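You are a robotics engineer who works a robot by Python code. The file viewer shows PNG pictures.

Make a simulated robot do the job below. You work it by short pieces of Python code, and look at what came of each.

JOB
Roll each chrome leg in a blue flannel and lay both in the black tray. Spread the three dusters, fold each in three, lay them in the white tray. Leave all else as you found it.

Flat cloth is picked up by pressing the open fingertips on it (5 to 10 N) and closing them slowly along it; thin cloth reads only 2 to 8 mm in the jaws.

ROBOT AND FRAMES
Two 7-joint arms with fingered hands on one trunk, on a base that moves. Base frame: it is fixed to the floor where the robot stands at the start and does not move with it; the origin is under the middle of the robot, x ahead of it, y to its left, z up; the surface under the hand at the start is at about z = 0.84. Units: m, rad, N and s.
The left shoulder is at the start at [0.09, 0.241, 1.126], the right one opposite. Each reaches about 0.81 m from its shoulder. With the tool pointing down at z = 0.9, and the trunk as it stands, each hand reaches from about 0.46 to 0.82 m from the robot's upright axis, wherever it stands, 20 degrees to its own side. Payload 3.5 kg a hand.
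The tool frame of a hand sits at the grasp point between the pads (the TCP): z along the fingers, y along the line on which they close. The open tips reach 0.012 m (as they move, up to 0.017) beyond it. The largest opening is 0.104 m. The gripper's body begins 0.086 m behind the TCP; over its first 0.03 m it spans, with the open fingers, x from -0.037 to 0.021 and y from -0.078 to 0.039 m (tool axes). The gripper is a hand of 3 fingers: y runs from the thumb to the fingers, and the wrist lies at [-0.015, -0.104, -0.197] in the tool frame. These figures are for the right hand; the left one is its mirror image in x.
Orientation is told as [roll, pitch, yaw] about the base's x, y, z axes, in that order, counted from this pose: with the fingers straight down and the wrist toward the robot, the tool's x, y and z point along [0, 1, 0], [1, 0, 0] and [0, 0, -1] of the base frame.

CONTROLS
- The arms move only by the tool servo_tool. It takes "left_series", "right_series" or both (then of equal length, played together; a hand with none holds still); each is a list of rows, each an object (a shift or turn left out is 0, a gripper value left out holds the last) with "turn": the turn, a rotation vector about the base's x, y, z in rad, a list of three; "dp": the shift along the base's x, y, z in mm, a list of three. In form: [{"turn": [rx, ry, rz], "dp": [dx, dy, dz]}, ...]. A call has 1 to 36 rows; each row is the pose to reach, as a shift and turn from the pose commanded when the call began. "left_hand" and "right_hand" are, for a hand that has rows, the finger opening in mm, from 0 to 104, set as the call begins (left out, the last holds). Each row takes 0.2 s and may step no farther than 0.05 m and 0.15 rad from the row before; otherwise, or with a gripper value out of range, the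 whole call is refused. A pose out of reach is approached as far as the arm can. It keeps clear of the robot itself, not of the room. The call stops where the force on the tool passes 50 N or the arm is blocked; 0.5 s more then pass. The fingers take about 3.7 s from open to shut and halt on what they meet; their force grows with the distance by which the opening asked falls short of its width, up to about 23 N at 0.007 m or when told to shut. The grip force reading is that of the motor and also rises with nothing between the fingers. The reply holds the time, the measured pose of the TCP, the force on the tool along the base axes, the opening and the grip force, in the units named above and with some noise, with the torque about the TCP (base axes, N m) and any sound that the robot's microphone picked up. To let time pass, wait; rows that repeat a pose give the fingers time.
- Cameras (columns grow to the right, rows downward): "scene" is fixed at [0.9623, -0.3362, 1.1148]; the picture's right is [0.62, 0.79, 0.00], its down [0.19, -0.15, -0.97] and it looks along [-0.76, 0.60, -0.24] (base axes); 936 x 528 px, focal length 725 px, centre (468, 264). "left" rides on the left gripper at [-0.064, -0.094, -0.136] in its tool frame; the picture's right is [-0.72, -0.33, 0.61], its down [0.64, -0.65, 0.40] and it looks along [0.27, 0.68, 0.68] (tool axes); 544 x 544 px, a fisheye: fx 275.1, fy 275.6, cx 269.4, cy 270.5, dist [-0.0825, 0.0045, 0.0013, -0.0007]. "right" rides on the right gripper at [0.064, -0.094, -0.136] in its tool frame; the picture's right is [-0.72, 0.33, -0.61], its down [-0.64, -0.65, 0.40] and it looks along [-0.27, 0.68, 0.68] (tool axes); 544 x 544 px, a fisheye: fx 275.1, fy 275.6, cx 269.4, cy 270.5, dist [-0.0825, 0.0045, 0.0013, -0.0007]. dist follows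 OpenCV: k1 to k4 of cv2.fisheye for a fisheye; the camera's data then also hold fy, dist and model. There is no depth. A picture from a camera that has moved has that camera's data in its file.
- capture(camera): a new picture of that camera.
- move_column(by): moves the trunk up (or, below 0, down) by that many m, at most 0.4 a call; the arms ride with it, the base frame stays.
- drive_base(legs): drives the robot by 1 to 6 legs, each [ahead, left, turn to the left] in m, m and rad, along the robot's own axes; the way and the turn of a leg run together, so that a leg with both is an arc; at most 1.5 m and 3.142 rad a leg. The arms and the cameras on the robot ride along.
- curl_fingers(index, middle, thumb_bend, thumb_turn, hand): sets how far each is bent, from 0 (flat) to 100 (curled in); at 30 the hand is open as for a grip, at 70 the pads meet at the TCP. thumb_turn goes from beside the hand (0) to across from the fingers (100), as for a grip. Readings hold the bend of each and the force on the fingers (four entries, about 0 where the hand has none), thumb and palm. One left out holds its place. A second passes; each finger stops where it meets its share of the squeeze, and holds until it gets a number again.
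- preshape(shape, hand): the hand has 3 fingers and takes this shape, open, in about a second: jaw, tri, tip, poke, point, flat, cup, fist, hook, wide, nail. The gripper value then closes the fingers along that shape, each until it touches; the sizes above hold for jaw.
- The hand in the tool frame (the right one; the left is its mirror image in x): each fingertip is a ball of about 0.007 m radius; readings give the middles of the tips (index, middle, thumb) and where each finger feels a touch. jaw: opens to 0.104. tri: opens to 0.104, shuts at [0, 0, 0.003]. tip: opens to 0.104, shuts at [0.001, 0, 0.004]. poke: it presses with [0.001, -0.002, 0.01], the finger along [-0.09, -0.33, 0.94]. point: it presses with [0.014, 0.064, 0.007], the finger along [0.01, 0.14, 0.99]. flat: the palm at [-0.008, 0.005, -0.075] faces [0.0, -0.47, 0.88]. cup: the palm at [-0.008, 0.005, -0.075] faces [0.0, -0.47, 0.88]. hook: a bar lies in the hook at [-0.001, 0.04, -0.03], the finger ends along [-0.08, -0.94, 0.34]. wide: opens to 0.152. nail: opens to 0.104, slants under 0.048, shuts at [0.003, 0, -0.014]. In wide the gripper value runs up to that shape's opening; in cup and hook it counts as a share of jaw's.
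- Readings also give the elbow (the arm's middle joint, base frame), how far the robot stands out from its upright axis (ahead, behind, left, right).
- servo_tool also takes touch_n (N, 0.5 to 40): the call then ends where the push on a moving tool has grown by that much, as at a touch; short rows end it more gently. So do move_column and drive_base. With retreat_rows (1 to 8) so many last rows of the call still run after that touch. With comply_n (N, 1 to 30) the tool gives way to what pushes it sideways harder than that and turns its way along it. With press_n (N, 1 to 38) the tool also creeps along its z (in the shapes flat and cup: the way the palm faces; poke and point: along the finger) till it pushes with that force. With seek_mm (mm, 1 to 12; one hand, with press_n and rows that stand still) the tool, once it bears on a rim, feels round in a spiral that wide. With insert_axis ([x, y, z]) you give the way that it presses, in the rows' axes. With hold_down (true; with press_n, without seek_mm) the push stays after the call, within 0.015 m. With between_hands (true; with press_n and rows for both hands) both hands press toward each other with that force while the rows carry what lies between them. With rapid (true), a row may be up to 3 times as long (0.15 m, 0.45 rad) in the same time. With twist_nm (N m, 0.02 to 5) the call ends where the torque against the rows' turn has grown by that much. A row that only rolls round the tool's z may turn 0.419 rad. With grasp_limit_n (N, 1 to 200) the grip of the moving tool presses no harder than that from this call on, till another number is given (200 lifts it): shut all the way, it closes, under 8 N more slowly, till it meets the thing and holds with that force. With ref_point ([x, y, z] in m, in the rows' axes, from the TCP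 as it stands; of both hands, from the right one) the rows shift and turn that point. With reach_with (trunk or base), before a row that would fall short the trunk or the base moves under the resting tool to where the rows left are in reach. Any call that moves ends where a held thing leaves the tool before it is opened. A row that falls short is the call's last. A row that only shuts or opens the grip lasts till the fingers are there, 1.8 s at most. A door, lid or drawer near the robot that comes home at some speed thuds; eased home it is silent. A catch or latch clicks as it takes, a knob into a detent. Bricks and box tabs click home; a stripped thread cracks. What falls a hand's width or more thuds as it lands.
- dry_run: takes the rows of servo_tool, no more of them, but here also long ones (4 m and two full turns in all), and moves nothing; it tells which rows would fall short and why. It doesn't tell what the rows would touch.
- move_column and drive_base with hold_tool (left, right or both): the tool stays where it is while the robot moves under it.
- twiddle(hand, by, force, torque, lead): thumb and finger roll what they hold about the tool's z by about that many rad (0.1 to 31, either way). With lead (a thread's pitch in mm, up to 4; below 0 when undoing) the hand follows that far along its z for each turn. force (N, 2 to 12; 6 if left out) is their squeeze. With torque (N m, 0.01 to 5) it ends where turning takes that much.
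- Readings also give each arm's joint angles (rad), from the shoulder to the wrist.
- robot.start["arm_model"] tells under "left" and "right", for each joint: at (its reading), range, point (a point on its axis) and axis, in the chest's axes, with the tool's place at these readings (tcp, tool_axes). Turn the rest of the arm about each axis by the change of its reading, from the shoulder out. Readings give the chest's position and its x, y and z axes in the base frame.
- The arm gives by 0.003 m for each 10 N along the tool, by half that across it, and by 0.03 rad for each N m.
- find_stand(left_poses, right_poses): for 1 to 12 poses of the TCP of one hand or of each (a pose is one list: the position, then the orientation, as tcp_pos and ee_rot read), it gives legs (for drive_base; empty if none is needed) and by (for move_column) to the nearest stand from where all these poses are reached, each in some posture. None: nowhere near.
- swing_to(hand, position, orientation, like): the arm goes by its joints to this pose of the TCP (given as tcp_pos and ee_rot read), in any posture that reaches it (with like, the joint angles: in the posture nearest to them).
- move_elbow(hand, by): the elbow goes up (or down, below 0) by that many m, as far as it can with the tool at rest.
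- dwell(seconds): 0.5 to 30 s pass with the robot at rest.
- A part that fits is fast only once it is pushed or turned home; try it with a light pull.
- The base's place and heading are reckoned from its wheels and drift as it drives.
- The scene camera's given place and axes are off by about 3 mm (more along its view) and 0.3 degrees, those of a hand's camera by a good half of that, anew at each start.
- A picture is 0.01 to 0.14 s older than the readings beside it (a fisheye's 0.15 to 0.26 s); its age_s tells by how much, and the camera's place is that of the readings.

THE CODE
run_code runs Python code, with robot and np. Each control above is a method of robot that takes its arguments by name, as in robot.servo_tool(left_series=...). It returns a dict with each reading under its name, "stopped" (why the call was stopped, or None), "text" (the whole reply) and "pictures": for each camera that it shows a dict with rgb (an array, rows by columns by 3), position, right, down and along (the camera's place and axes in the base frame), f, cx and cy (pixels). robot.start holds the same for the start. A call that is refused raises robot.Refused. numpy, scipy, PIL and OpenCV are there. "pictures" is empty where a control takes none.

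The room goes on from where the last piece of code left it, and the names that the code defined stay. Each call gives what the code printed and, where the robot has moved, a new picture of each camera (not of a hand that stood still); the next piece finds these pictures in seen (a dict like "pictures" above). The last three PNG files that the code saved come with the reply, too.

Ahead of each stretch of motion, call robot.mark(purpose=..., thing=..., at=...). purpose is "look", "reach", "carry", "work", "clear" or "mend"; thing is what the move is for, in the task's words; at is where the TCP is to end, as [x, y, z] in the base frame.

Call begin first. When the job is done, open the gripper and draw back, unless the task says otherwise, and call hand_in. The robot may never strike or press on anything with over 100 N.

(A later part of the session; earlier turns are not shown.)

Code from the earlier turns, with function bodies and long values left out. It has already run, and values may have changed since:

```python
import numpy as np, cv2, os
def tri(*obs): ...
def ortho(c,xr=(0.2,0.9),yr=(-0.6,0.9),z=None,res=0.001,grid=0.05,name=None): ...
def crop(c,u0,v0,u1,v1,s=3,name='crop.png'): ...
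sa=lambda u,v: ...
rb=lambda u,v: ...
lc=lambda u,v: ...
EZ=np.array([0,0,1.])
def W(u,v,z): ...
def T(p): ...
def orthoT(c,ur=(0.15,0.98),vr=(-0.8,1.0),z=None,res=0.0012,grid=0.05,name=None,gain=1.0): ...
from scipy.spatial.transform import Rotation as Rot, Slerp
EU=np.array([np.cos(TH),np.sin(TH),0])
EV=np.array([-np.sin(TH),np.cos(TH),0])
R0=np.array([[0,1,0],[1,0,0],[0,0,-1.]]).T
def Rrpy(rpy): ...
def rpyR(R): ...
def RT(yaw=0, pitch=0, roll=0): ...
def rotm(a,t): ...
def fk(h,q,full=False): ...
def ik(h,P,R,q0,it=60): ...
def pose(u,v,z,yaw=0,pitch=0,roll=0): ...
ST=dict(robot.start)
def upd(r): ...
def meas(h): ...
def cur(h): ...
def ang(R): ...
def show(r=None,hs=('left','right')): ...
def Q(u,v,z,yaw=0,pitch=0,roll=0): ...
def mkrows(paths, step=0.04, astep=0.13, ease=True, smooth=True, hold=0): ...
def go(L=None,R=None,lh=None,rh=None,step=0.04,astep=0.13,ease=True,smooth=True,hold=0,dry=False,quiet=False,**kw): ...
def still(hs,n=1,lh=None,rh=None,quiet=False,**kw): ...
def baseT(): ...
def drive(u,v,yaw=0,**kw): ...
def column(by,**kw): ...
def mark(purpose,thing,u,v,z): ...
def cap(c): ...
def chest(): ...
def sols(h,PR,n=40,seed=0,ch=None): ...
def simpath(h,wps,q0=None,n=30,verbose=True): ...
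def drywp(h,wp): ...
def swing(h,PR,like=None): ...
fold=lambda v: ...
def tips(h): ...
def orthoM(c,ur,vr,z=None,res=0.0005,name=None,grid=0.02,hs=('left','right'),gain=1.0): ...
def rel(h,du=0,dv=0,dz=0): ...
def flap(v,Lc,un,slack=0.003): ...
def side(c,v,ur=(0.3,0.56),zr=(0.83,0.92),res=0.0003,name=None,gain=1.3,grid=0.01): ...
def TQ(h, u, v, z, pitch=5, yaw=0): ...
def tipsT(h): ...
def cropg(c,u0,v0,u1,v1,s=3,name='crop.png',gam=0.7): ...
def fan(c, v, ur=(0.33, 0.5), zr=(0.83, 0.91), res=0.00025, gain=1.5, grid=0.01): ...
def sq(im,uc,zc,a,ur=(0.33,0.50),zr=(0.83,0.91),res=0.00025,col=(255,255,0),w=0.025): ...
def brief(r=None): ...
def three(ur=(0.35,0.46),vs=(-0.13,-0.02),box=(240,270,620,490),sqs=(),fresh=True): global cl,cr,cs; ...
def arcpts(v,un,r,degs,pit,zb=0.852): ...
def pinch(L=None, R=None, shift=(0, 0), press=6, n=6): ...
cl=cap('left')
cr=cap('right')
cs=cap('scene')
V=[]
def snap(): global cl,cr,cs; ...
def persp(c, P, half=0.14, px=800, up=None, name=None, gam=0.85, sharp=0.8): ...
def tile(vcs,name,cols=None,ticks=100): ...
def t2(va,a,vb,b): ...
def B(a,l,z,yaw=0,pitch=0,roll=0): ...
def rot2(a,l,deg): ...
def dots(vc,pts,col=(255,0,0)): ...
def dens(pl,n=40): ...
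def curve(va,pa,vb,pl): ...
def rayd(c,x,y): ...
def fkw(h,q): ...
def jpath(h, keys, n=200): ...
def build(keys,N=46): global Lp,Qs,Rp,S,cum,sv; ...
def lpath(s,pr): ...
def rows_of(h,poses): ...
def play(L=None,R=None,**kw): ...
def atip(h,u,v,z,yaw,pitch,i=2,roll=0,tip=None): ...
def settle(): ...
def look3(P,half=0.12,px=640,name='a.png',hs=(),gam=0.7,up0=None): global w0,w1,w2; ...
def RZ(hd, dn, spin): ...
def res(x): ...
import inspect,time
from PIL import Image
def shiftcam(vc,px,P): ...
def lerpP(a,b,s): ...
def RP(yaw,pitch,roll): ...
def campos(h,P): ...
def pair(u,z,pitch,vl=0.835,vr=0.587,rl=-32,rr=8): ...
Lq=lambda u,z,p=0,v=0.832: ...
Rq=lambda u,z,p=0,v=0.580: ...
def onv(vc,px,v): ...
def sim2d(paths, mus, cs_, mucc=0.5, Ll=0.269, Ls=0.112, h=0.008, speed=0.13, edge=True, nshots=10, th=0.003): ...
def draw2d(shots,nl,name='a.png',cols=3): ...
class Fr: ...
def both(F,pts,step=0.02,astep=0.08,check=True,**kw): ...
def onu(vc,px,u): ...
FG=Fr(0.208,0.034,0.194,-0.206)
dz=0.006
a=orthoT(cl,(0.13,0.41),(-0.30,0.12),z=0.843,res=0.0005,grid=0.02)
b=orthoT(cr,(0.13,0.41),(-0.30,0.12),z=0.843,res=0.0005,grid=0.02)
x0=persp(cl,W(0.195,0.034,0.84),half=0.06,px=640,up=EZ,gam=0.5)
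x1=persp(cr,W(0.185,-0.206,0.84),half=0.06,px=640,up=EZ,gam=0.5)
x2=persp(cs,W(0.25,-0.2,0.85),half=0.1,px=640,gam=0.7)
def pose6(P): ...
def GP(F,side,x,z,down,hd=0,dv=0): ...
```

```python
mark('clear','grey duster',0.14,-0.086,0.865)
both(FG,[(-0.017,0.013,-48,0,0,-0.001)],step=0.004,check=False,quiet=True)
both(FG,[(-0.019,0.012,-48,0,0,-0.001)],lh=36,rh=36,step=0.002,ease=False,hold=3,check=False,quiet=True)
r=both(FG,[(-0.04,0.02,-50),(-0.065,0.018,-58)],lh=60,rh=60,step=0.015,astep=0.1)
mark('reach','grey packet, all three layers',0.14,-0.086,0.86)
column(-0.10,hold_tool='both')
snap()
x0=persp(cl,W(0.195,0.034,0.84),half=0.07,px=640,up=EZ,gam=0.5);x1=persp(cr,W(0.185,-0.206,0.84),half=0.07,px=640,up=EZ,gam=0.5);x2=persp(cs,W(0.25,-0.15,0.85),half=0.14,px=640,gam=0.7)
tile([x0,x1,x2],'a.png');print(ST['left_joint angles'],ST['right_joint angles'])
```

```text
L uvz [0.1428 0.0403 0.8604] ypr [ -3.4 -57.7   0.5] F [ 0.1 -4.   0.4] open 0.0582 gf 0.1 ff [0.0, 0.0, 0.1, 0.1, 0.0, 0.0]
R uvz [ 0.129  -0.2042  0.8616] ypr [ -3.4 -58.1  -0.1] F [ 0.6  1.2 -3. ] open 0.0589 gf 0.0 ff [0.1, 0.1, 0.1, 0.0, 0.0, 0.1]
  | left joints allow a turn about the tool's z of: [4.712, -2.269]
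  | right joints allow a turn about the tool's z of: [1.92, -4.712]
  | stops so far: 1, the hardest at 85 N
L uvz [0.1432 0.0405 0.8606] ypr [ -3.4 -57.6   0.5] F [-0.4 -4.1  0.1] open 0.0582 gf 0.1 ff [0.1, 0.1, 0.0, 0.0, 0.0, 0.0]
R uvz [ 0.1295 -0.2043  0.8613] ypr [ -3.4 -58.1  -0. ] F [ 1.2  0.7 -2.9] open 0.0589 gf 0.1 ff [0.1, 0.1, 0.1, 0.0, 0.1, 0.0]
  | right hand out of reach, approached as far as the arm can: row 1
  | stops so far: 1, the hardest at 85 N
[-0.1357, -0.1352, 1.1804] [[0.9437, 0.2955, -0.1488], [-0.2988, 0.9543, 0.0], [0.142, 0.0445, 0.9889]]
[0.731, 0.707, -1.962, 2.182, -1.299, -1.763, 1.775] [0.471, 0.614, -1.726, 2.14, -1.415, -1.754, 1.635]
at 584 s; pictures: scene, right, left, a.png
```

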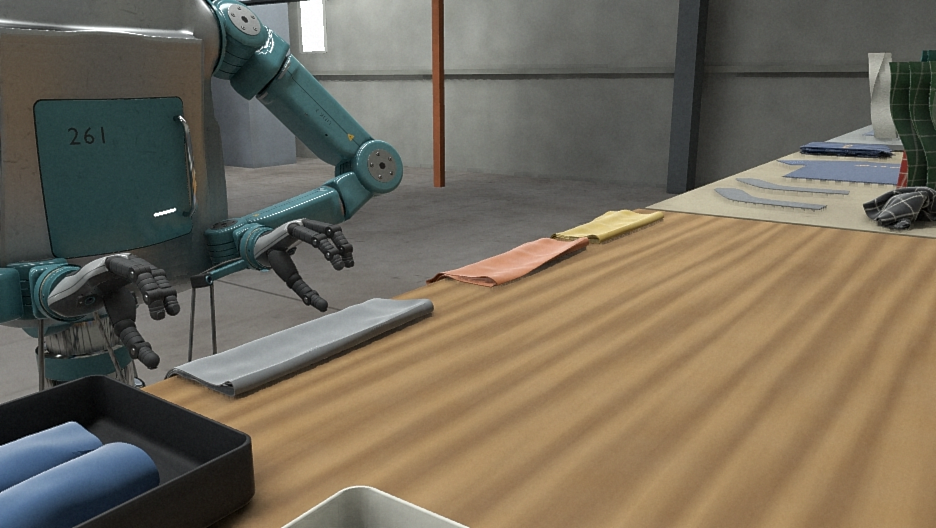

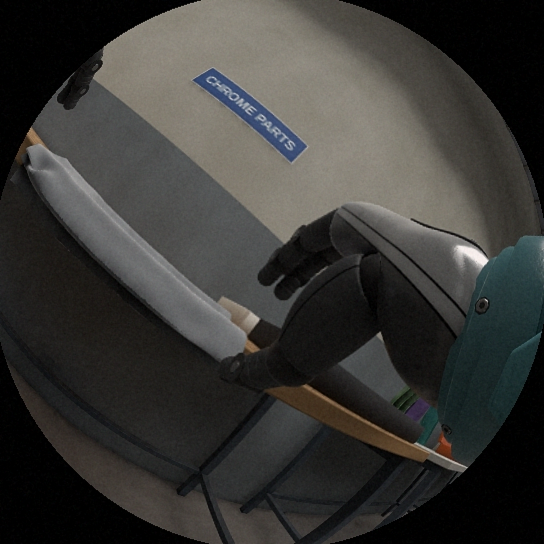

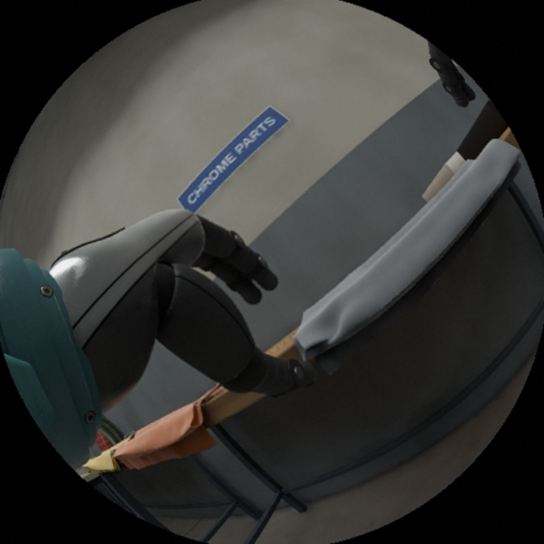

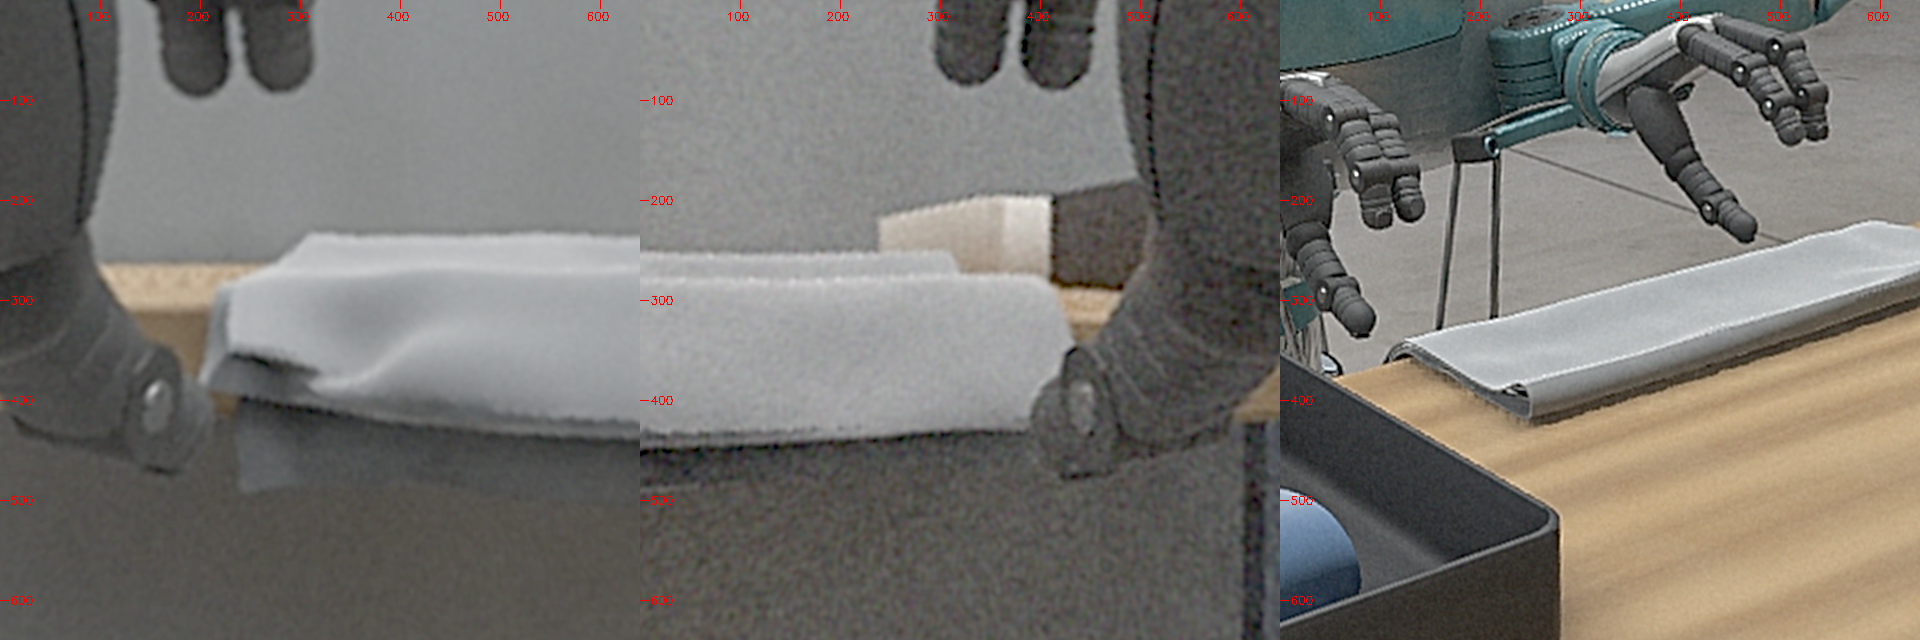

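```python
drive(-0.345,-0.06,-2.5,hold_tool='both')
snap()
print(ST['left_joint angles'],ST['right_joint angles'],ST['chest position'])
x0=persp(cl,W(0.195,0.034,0.84),half=0.07,px=640,up=EZ,gam=0.5);x1=persp(cr,W(0.185,-0.206,0.84),half=0.07,px=640,up=EZ,gam=0.5);x2=persp(cs,W(0.25,-0.15,0.85),half=0.14,px=640,gam=0.7)
tile([x0,x1,x2],'a.png')
for hd in (0,15):
  for dn in (0,-8):
    Lw=[GP(FG,'l',-0.06,-0.008,dn,hd),GP(FG,'l',-0.014,-0.005,dn,hd),FG.L(0.03,0.2,-40)];Rw=[GP(FG,'r',-0.06,-0.008,dn,hd),GP(FG,'r',-0.014,-0.005,dn,hd),FG.R(0.03,0.2,-40)]
    print(hd,dn,drywp('left',Lw),'|',drywp('right',Rw))
simpath('left',Lw);simpath('right',Rw)
```

```text
base [-0.3491 -0.0635 -2.6761]
L uvz [0.1412 0.0401 0.8605] ypr [ -3.  -57.9  -0.1] F [-0.8 -3.9  0.3] open 0.0582 gf 0.2 ff [0.1, 0.0, 0.1, 0.0, 0.1, 0.0]
R uvz [ 0.1265 -0.2052  0.8611] ypr [ -3.5 -58.2  -0.3] F [ 0.1  0.2 -2.9] open 0.0589 gf 0.0 ff [0.1, 0.1, 0.0, 0.0, 0.0, 0.0]
  | stops so far: 1, the hardest at 85 N
[0.894, 0.648, -1.791, 1.988, -1.025, -1.593, 1.869] [0.686, 0.639, -1.552, 1.983, -1.126, -1.475, 1.765] [-0.2612, -0.1463, 1.1779]
0 0 every row is in reach | every row is in reach
0 -8 every row is in reach | every row is in reach
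15 0 every row is in reach | every row is in reach
15 -8 every row is in reach | every row is in reach
[0.1481 0.0375 0.835 ] [ 0.79  0.36 -1.91  1.03 -1.65 -1.87  2.61] elbow [-0.0913  0.2493  0.935 ] err 0.0
[0.194  0.0348 0.838 ] [ 0.82  0.28 -1.87  0.83 -1.6  -1.8   2.74] elbow [-0.0798  0.2245  0.937 ] err 0.0
[0.2379 0.0323 1.043 ] [ 1.47  0.7  -1.46  2.18  0.04 -1.48  1.48] elbow [-0.0108  0.3356  1.1149] err 0.0
[ 0.1341 -0.2025  0.835 ] [ 0.69  0.37 -1.7   1.03 -1.82 -1.77  2.59] elbow [-0.1436 -0.3951  0.9224] err 0.0
[ 0.18   -0.2052  0.838 ] [ 0.74  0.29 -1.67  0.84 -1.77 -1.72  2.72] elbow [-0.1248 -0.3715  0.9263] err 0.0
[ 0.2239 -0.2077  1.043 ] [ 1.25  0.64 -1.22  2.18 -0.04 -1.52  1.3 ] elbow [-0.0581 -0.4733  1.0649] err 0.0
at 587 s; pictures: scene, a.png
```

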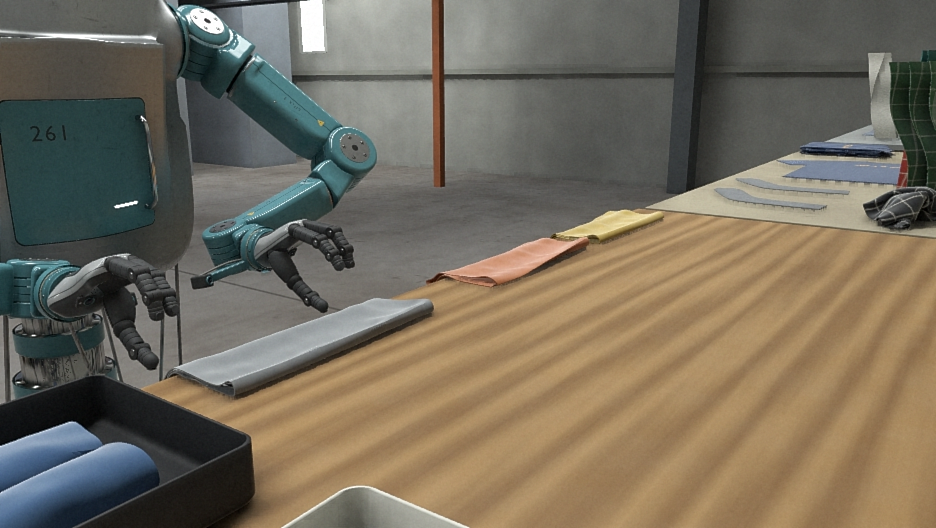

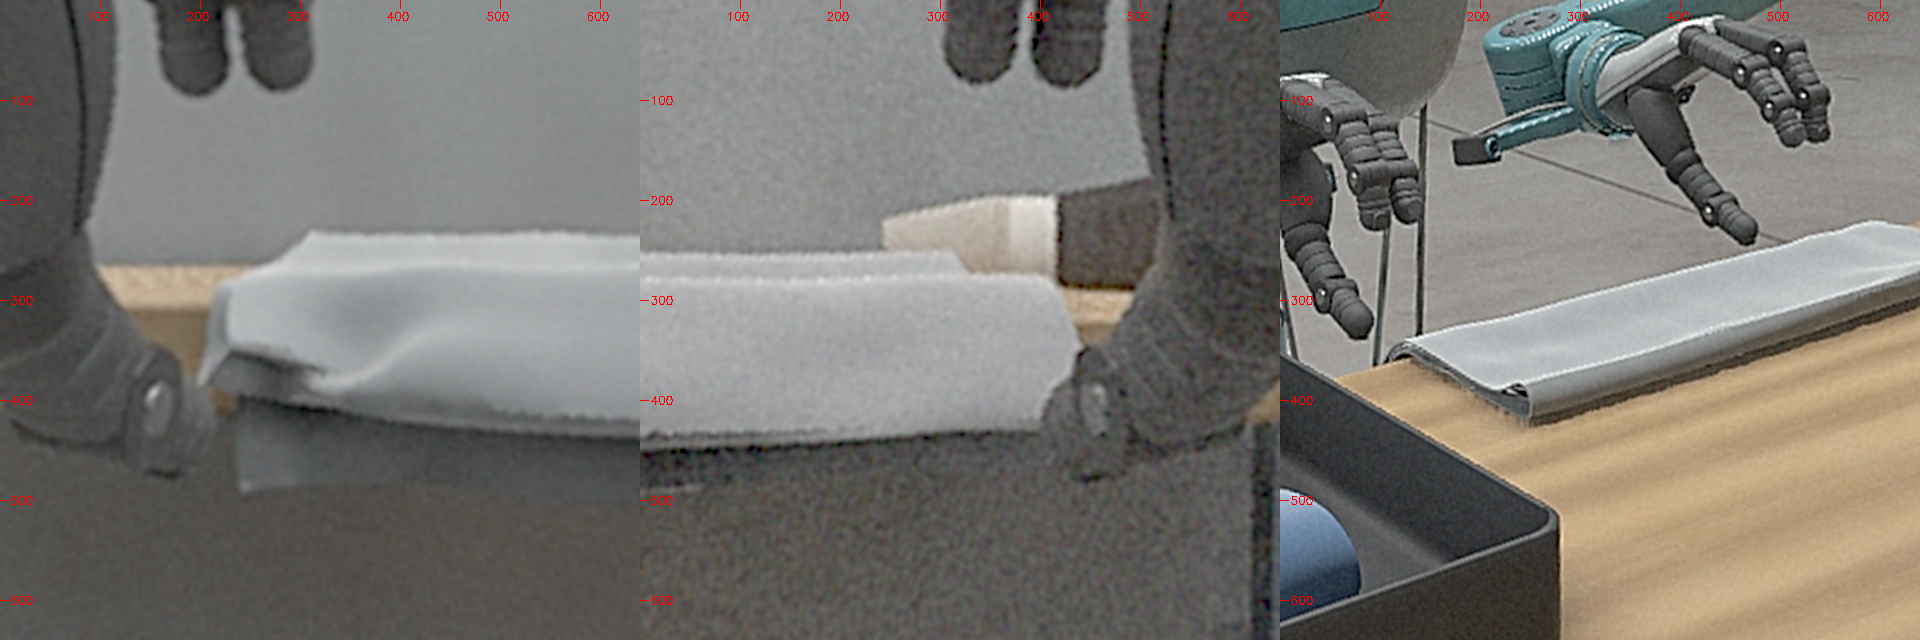

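```python
print('flap L',onu(x0,(243,492),0.197),onu(x0,(500,490),0.195),'crease',onu(x0,(500,425),0.185),'R',onu(x1,(30,490),0.186),onu(x1,(300,433),0.17),'slab',onu(x0,(180,308),0.207),onu(x0,(225,415),0.207),onu(x1,(620,420),0.19))
FG=Fr(0.206,0.026,0.1925,-0.203)
def gboth(F,pts,step=0.015,astep=0.08,check=True,**kw):
    WL=[GP(F,'l',*p) for p in pts];WR=[GP(F,'r',*p) for p in pts]
    if check:
        rows=mkrows({'left':WL,'right':WR},step,astep,kw.get('ease',True),True,kw.get('hold',0))
        t=robot.dry_run(**{h+'_series':v for h,v in rows.items()})['text'].split('\n')[0]
        if not t.startswith('every'): print('NOT RUN',t);return None
    return go(L=WL,R=WR,step=step,astep=astep,**kw)
mark('reach','grey packet, all three layers',0.19,-0.088,0.826)
r=gboth(FG,[(-0.058,-0.012,0),(-0.045,-0.02,-8)],step=0.015,astep=0.08,lh=62,rh=62)
snap();print(ST['left_joint angles'],ST['right_joint angles']);print(tipsT('left'),tipsT('right'))
x0=persp(cl,W(0.195,0.026,0.825),half=0.07,px=640,up=EZ,gam=0.5);x1=persp(cr,W(0.185,-0.203,0.825),half=0.07,px=640,up=EZ,gam=0.5);x2=persp(cs,W(0.22,-0.15,0.85),half=0.14,px=640,gam=0.7)
tile([x0,x1,x2],'a.png')
```

```text
flap L [0.197  0.0523 0.8006] [ 0.195  -0.0052  0.8042] crease [ 0.185  -0.0054  0.8198] R [ 0.186  -0.1443  0.8065] [ 0.17   -0.1965  0.8178] slab [0.207  0.0706 0.8417] [0.207  0.0596 0.8165] [ 0.19   -0.2867  0.8135]
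L uvz [0.1605 0.028  0.8237] ypr [177.5 -81.9 179. ] F [-2.2 -6.   1.2] open 0.0604 gf 0.2 ff [0.0, 0.0, 0.1, 0.1, 0.1, 0.0]
R uvz [ 0.1468 -0.1997  0.8232] ypr [ 176.2  -81.8 -179.3] F [-0.4 -0.3 -3.9] open 0.0616 gf 0.2 ff [0.1, 0.0, 0.0, 0.0, 0.0, 0.1]
  | left joints allow a turn about the tool's z of: [5.236, -0.524]
  | right joints allow a turn about the tool's z of: [0.524, -4.014]
  | stops so far: 1, the hardest at 85 N
[0.654, 0.201, -1.642, 0.834, -1.703, -1.843, 2.484] [0.637, 0.195, -1.609, 0.831, -1.728, -1.843, 2.475]
[[0.1582 0.0219 0.8613]
 [0.1601 0.0396 0.8618]
 [0.1692 0.0279 0.7857]] [[ 0.1463 -0.1938  0.8609]
 [ 0.1452 -0.2104  0.8615]
 [ 0.1555 -0.2009  0.7861]]
at 590 s; pictures: scene, right, left, a.png
```

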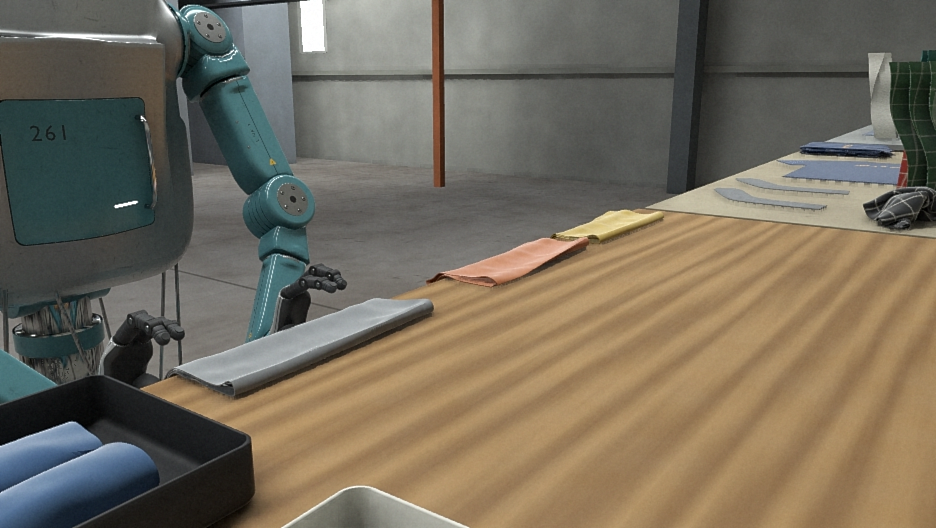

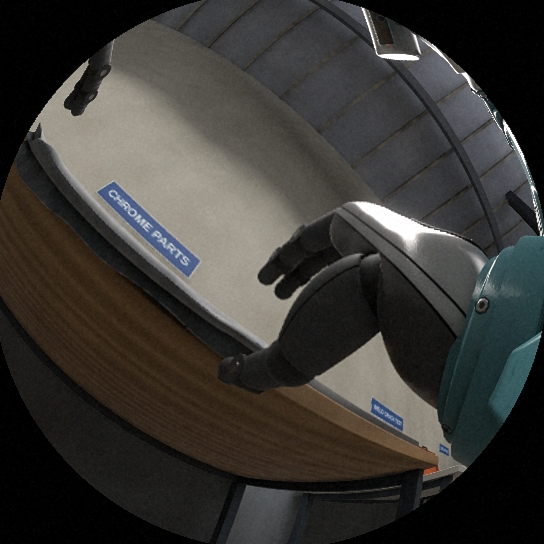

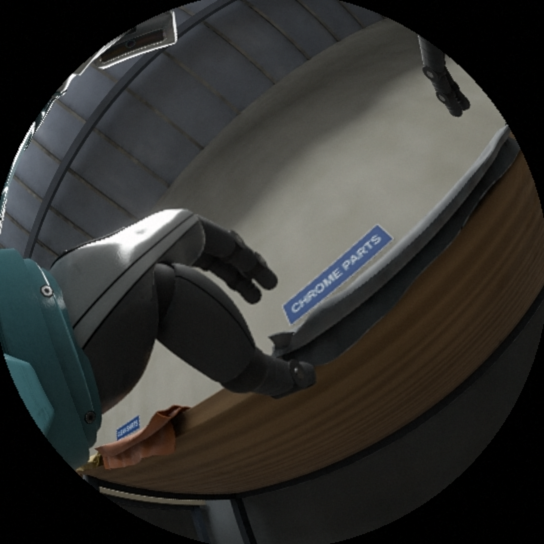

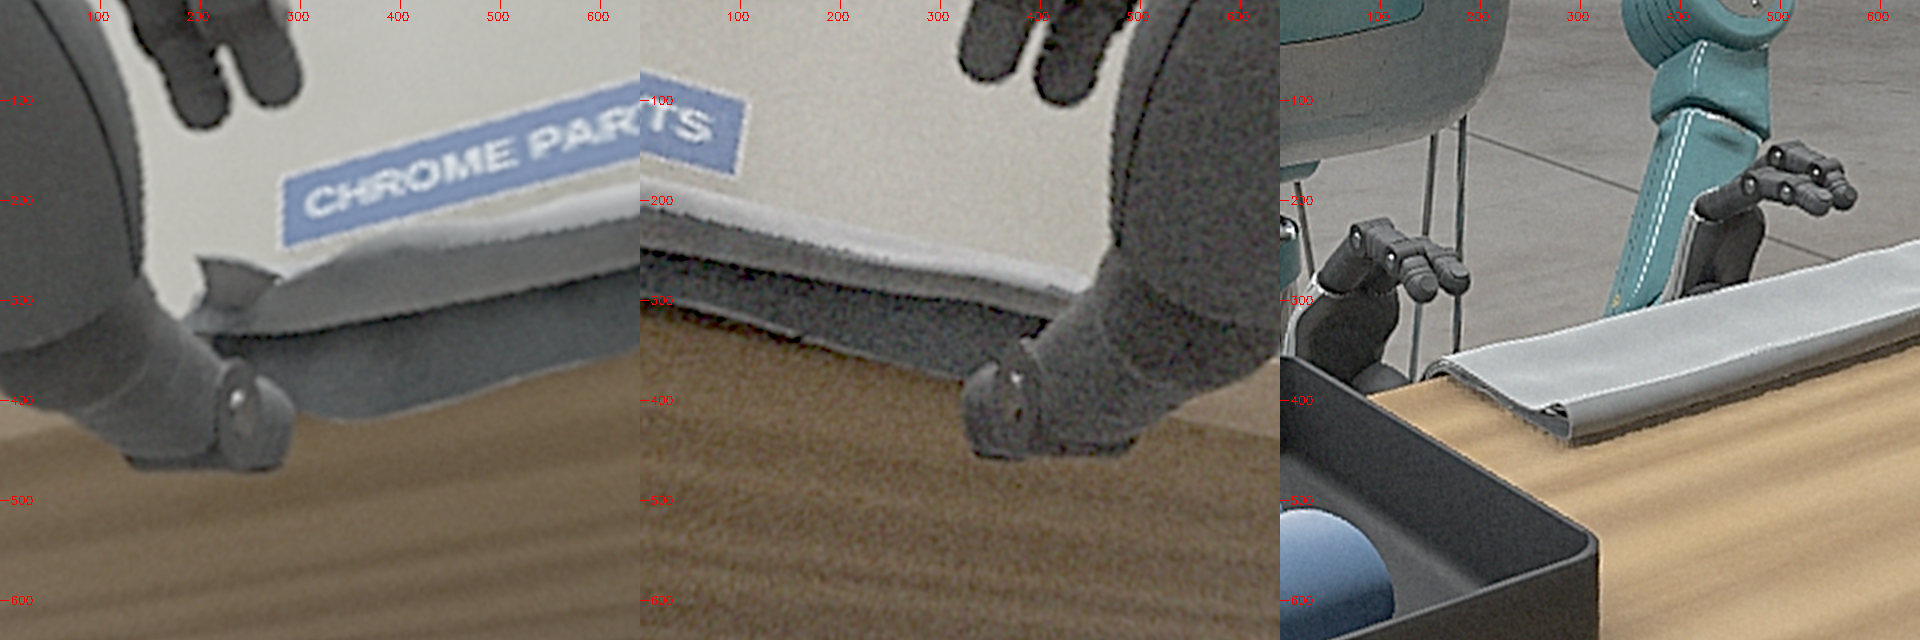

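```python
xo0=persp(V[-2]['l'],W(0.195,0.034,0.84),half=0.07,px=640,up=EZ,gam=0.5);xo1=persp(V[-2]['r'],W(0.185,-0.206,0.84),half=0.07,px=640,up=EZ,gam=0.5)
def xz(F,va,a,vb,b):
    n=F.n[0]*EU+F.n[1]*EV;o0=W(F.l[0],F.l[1],0.843);A=[];Bv=[]
    O=[np.array([(np.array(v['position'])-o0)@n,v['position'][2]-0.843]) for v in(va,vb)];D=[rayd(va,*a),rayd(vb,*b)];D2=[np.array([d@n,d[2]]) for d in D]
    t=np.linalg.solve(np.stack([D2[0],-D2[1]],1),O[1]-O[0])
    return np.round(O[0]+t[0]*D2[0],4),'v',[round(float((np.array(v['position'])+tt*d)@EV),3) for v,tt,d in zip((va,vb),t,D)]
print('L flap',xz(FG,xo0,(350,488),x0,(345,420)),xz(FG,xo0,(500,490),x0,(500,383)))
print('L crease',xz(FG,xo0,(500,420),x0,(500,232)))
print('L slab bottom',xz(FG,xo0,(225,415),x0,(20,438)))
print('R flap',xz(FG,xo1,(100,484),x1,(100,322)),'crease',xz(FG,xo1,(300,425),x1,(300,268)),'slab',xz(FG,xo1,(620,421),x1,(620,432)))
for v in (xo0,xo1,x0,x1): v['rgb']=np.clip((v['rgb'].astype(float)-40)*1.7,0,255).astype(np.uint8)
tile([xo0,xo1,x0,x1],'a.png',cols=2)
```

```text
L flap (array([-0.0062, -0.041 ]), 'v', [0.028, 0.022]) (array([-0.0064, -0.0394]), 'v', [-0.005, -0.011])
L crease (array([-0.0293, -0.0207]), 'v', [-0.006, -0.017])
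L slab bottom (array([-0.0017, -0.0264]), 'v', [0.059, 0.11])
R flap (array([-0.0151, -0.035 ]), 'v', [-0.158, -0.155]) crease (array([-0.0292, -0.0226]), 'v', [-0.194, -0.189]) slab (array([-0.0041, -0.0287]), 'v', [-0.282, -0.282])
at 590 s; pictures: a.png
```

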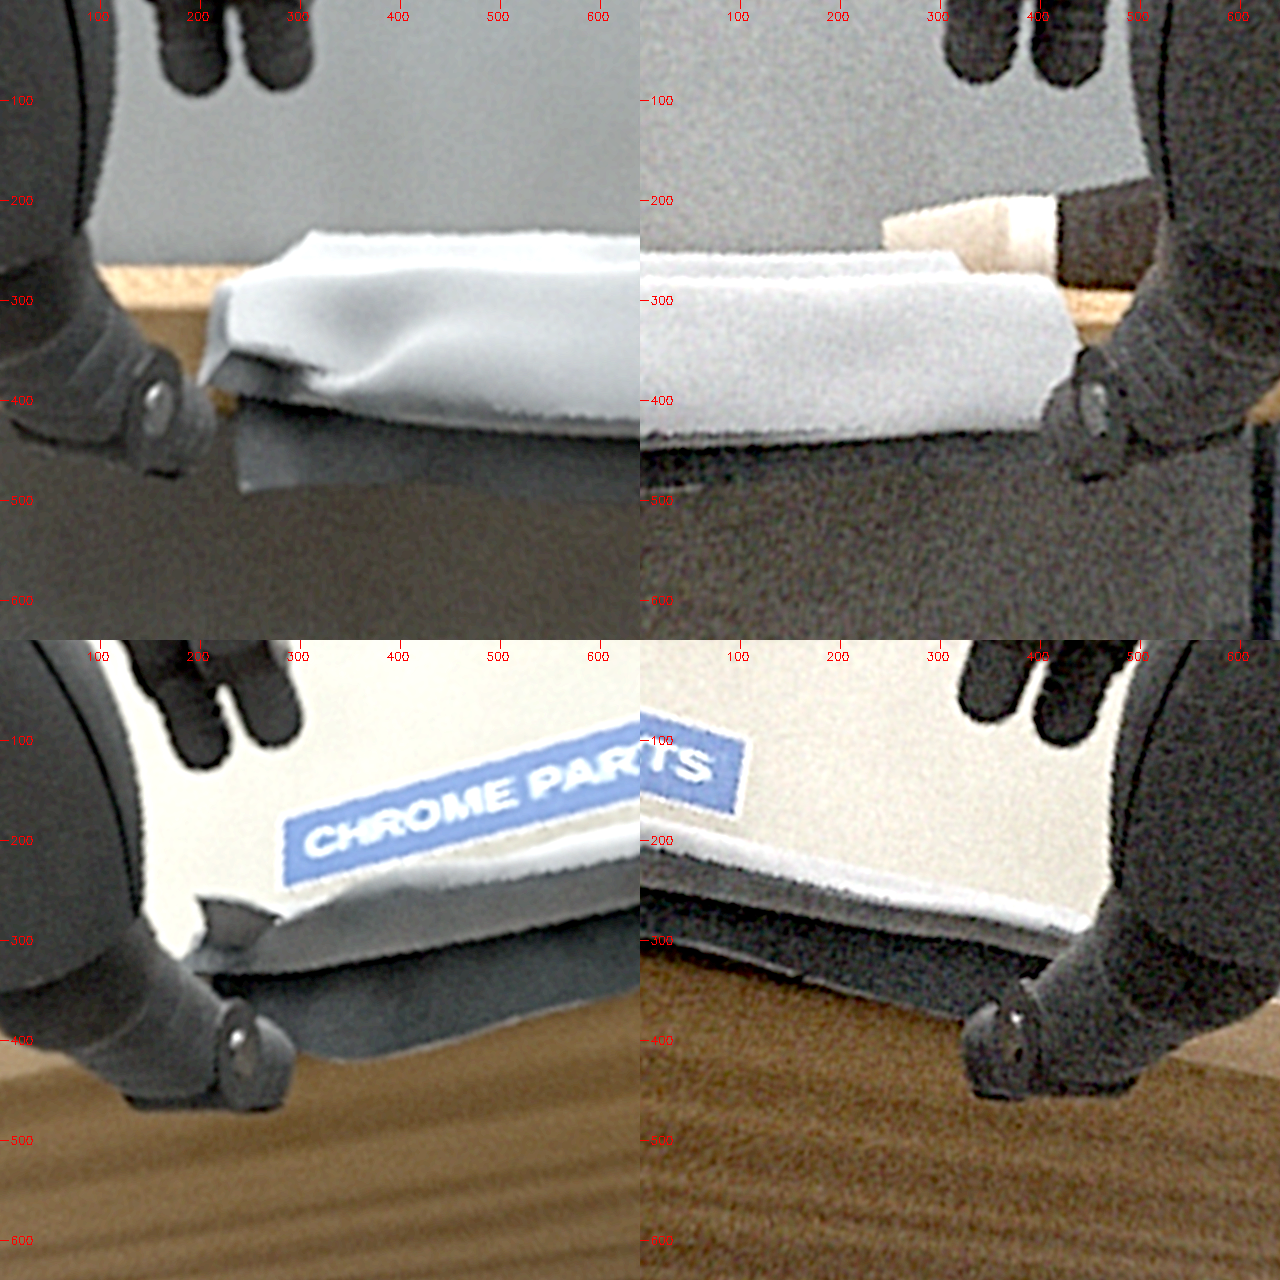

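```python
FG=Fr(0.206,0.026,0.1905,-0.203)
gboth(FG,[(-0.02,-0.019,-8),(-0.004,-0.018,-8)],step=0.012,lh=66,rh=66,touch_n=8,quiet=True)
print(tipsT('left'),tipsT('right'),T(ST['left_force']),T(ST['right_force']))
seq=[(-0.006,-0.015),(-0.010,-0.013),(-0.014,-0.011),(-0.017,-0.010),(-0.019,-0.009),(-0.020,-0.008),(-0.020,-0.008)]
play([GP(FG,'l',x,z,-8) for x,z in seq],[GP(FG,'r',x,z,-8) for x,z in seq],left_hand=28,right_hand=28)
snap();print(tipsT('left'),tipsT('right'))
x0=persp(cl,W(0.19,0.026,0.83),half=0.06,px=640,up=EZ,gam=0.5);x1=persp(cr,W(0.175,-0.203,0.83),half=0.06,px=640,up=EZ,gam=0.5);x2=persp(cs,W(0.22,-0.15,0.85),half=0.14,px=640,gam=0.7)
tile([x0,x1,x2],'a.png')
```

```text
[[0.1996 0.0196 0.8661]
 [0.2007 0.037  0.8656]
 [0.2099 0.0255 0.7853]] [[ 0.1855 -0.197   0.8651]
 [ 0.1841 -0.2131  0.8654]
 [ 0.1951 -0.2031  0.7852]] [-2.0119 -5.5545  0.1   ] [-1.2511  0.6962 -3.9   ]
L uvz [0.1856 0.0276 0.8345] ypr [177.6 -82.  178.5] F [-1.2 -5.3  0.6] open 0.0279 gf 0.1 ff [0.0, 0.0, 0.1, 0.0, 0.0, 0.0]
R uvz [ 0.1703 -0.2011  0.8349] ypr [ 175.4  -81.9 -179.1] F [ 0.3  0.1 -3.3] open 0.0271 gf 0.0 ff [0.0, 0.0, 0.0, 0.0, 0.1, 0.0]
  | left joints allow a turn about the tool's z of: [4.363, -0.524]
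  | right joints allow a turn about the tool's z of: [0.524, -4.189]
  | stops so far: 1, the hardest at 85 N
[[0.1859 0.0215 0.8558]
 [0.1875 0.0384 0.8551]
 [0.1915 0.0273 0.813 ]] [[ 0.1716 -0.1955  0.8561]
 [ 0.1705 -0.2121  0.8566]
 [ 0.1764 -0.2011  0.814 ]]
at 594 s; pictures: scene, right, left, a.png
```

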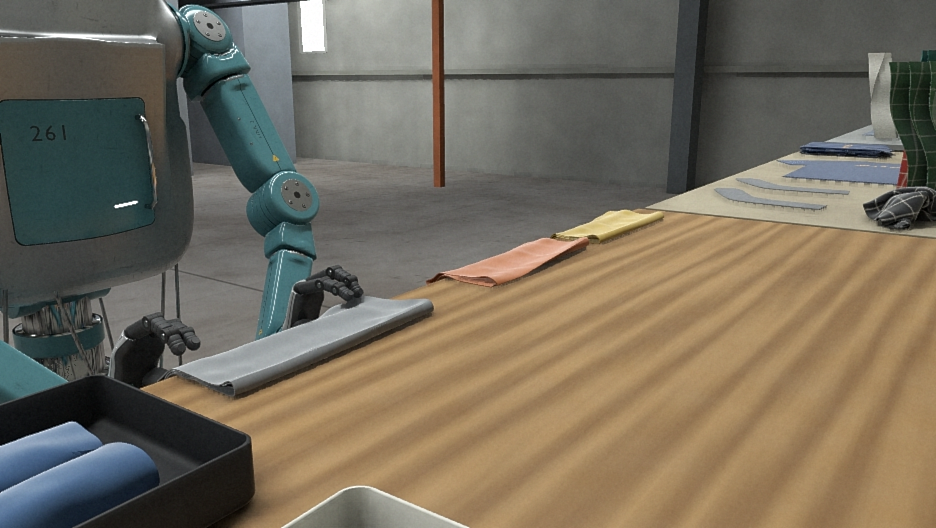

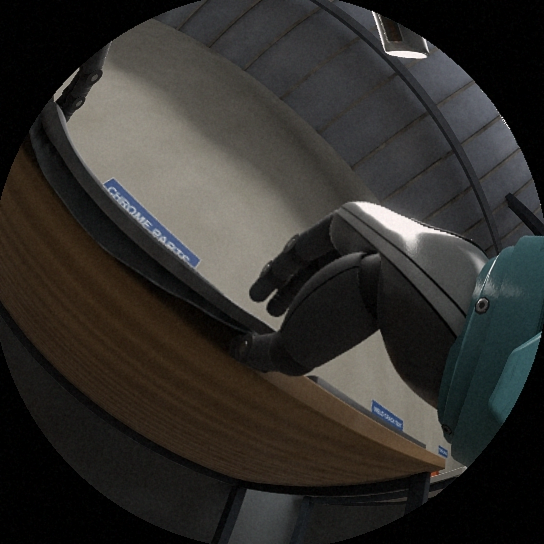

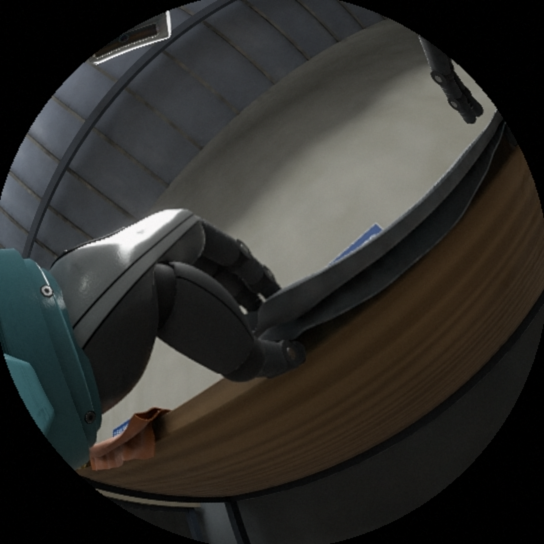

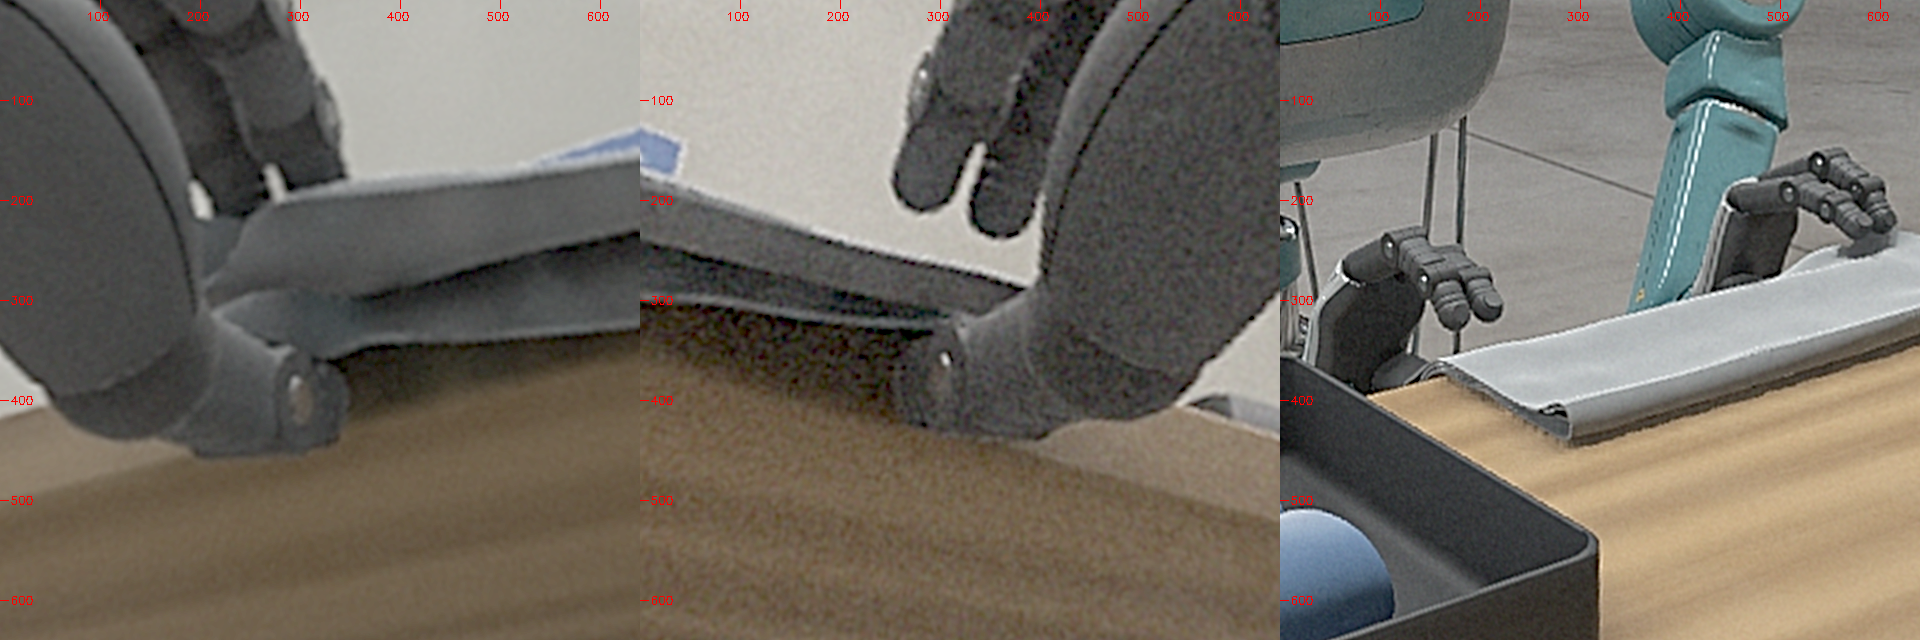

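```python
seq=[(-0.021,-0.004),(-0.022,0.0),(-0.023,0.003),(-0.023,0.004),(-0.023,0.004),(-0.023,0.004),(-0.023,0.004),(-0.023,0.004),(-0.023,0.004)]
play([GP(FG,'l',x,z,-8) for x,z in seq],[GP(FG,'r',x,z,-8) for x,z in seq],left_hand=0,right_hand=0,grasp_limit_n=7)
snap();print(tipsT('left'),tipsT('right'))
x0=persp(cl,W(0.185,0.026,0.845),half=0.05,px=640,up=EZ,gam=0.45);x1=persp(cr,W(0.17,-0.203,0.845),half=0.05,px=640,up=EZ,gam=0.45);x2=persp(cs,W(0.22,-0.15,0.85),half=0.14,px=640,gam=0.7)
tile([x0,x1,x2],'a.png')
```

```text
L uvz [0.1827 0.0275 0.8467] ypr [177.4 -82.  178.7] F [-1.3 -5.2  1.1] open 0.0 gf 7.4 ff [0.0, 0.0, 0.0, 0.0, 0.0, 0.0]
R uvz [ 0.167  -0.201   0.8476] ypr [ 175.5  -81.9 -179.1] F [-0.4  0.2 -3.8] open 0.0 gf 7.0 ff [0.0, 0.0, 0.0, 0.0, 0.1, 0.0]
  | left joints allow a turn about the tool's z of: [4.363, -0.698]
  | right joints allow a turn about the tool's z of: [0.698, -4.014]
  | stops so far: 1, the hardest at 85 N
[[0.1857 0.0215 0.8505]
 [0.188  0.0393 0.8523]
 [0.1891 0.0277 0.8365]] [[ 0.1718 -0.1945  0.8541]
 [ 0.1695 -0.2122  0.8523]
 [ 0.1714 -0.2016  0.8393]]
at 596 s; pictures: scene, right, left, a.png
```

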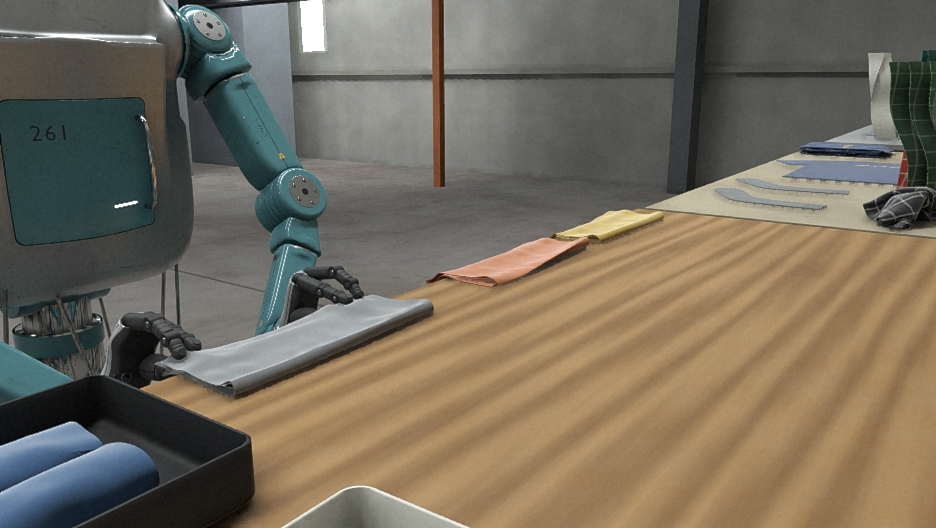

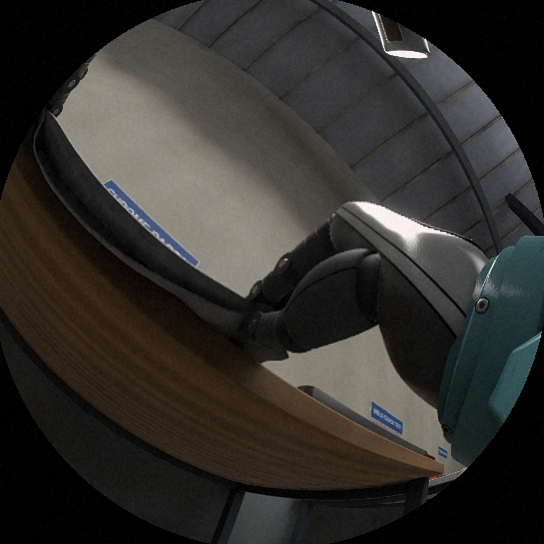

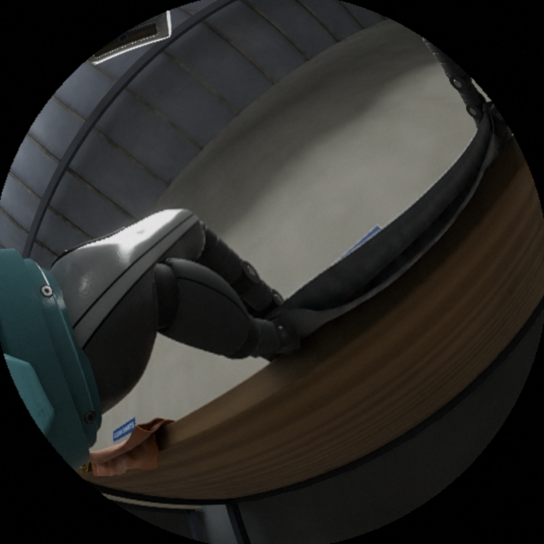

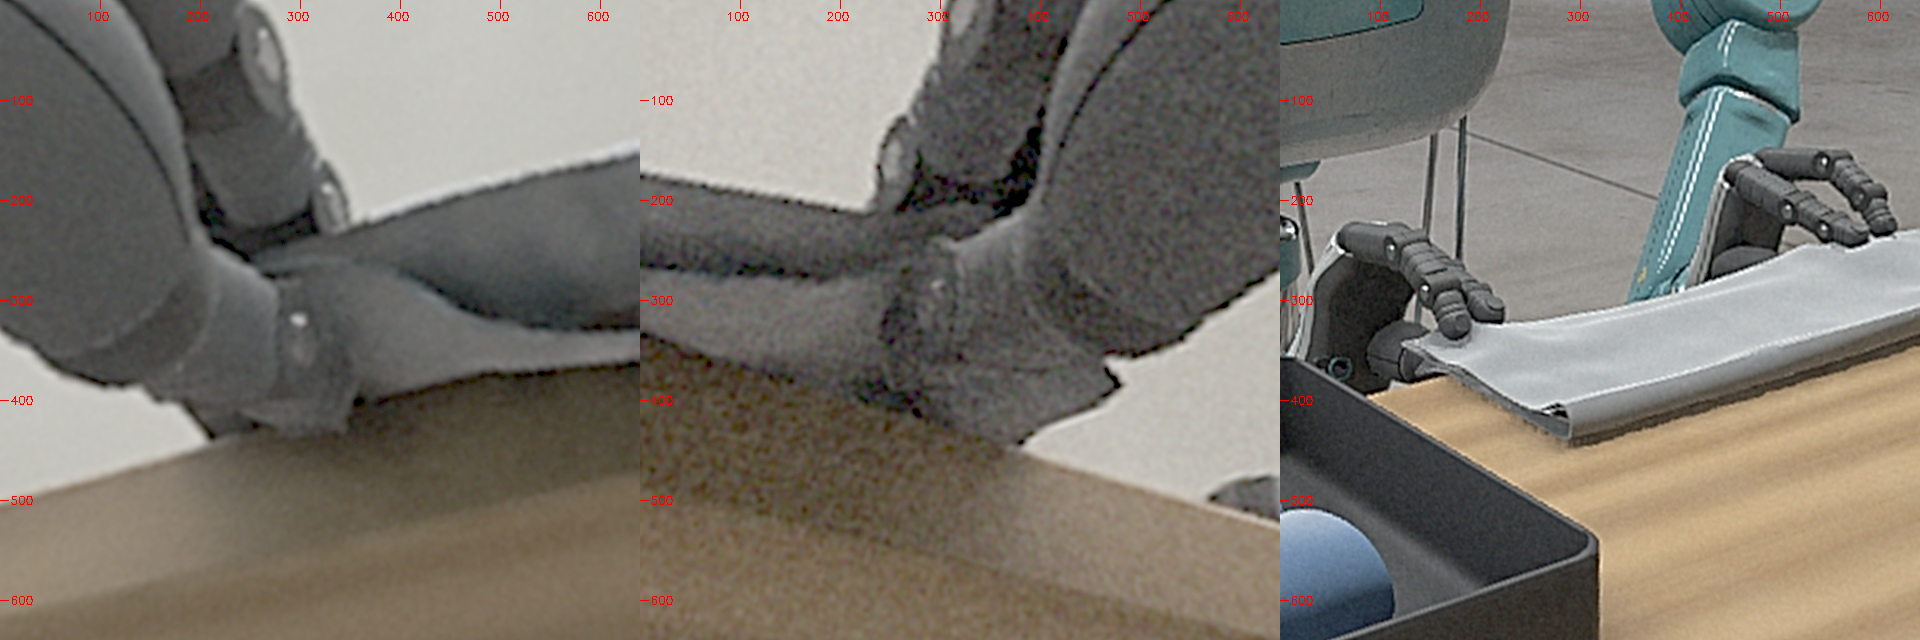

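```python
idx=[i for i in range(len(V)-14,len(V)) if V[i]['l']['position'][2]>1.2];print(idx,[T(V[i]['l']['position']) for i in idx])
c=V[idx[-1]]['l']
a=orthoT(c,(0.15,0.92),(-0.88,-0.25),z=0.885,res=0.0009);b=orthoT(c,(0.15,0.92),(-0.88,-0.25),z=0.848,res=0.0009)
Image.fromarray(np.hstack([a,b])).save('a.png')
# best early view of the tray
best=[]
for i,v in enumerate(V):
    for k in 'lr':
        if k in v:
            p=T(v[k]['position']);best.append((np.hypot(p[0]-0.7,p[1]+0.55),i,k,p))
best.sort(key=lambda t:t[0]);print(best[:5])
_,i,k,p=best[0];persp(V[i][k],W(0.7,-0.55,0.86),half=0.3,px=800,name='b.png')
```

```text
[64, 70] [array([0.1142, 0.4198, 1.2605]), array([ 0.096 , -0.0214,  1.26  ])]
[(np.float64(0.42344640070392303), 21, 'l', array([ 0.4938, -0.1801,  1.2264])), (np.float64(0.4413629625072382), 28, 'l', array([ 0.5522, -0.1341,  0.9565])), (np.float64(0.4447930136395562), 29, 'r', array([ 0.4211, -0.2035,  1.1864])), (np.float64(0.44744466447694226), 13, 'r', array([ 0.3265, -0.3036,  1.1329])), (np.float64(0.44744466447694226), 14, 'r', array([ 0.3265, -0.3036,  1.1329]))]
at 596 s; pictures: a.png, b.png
```

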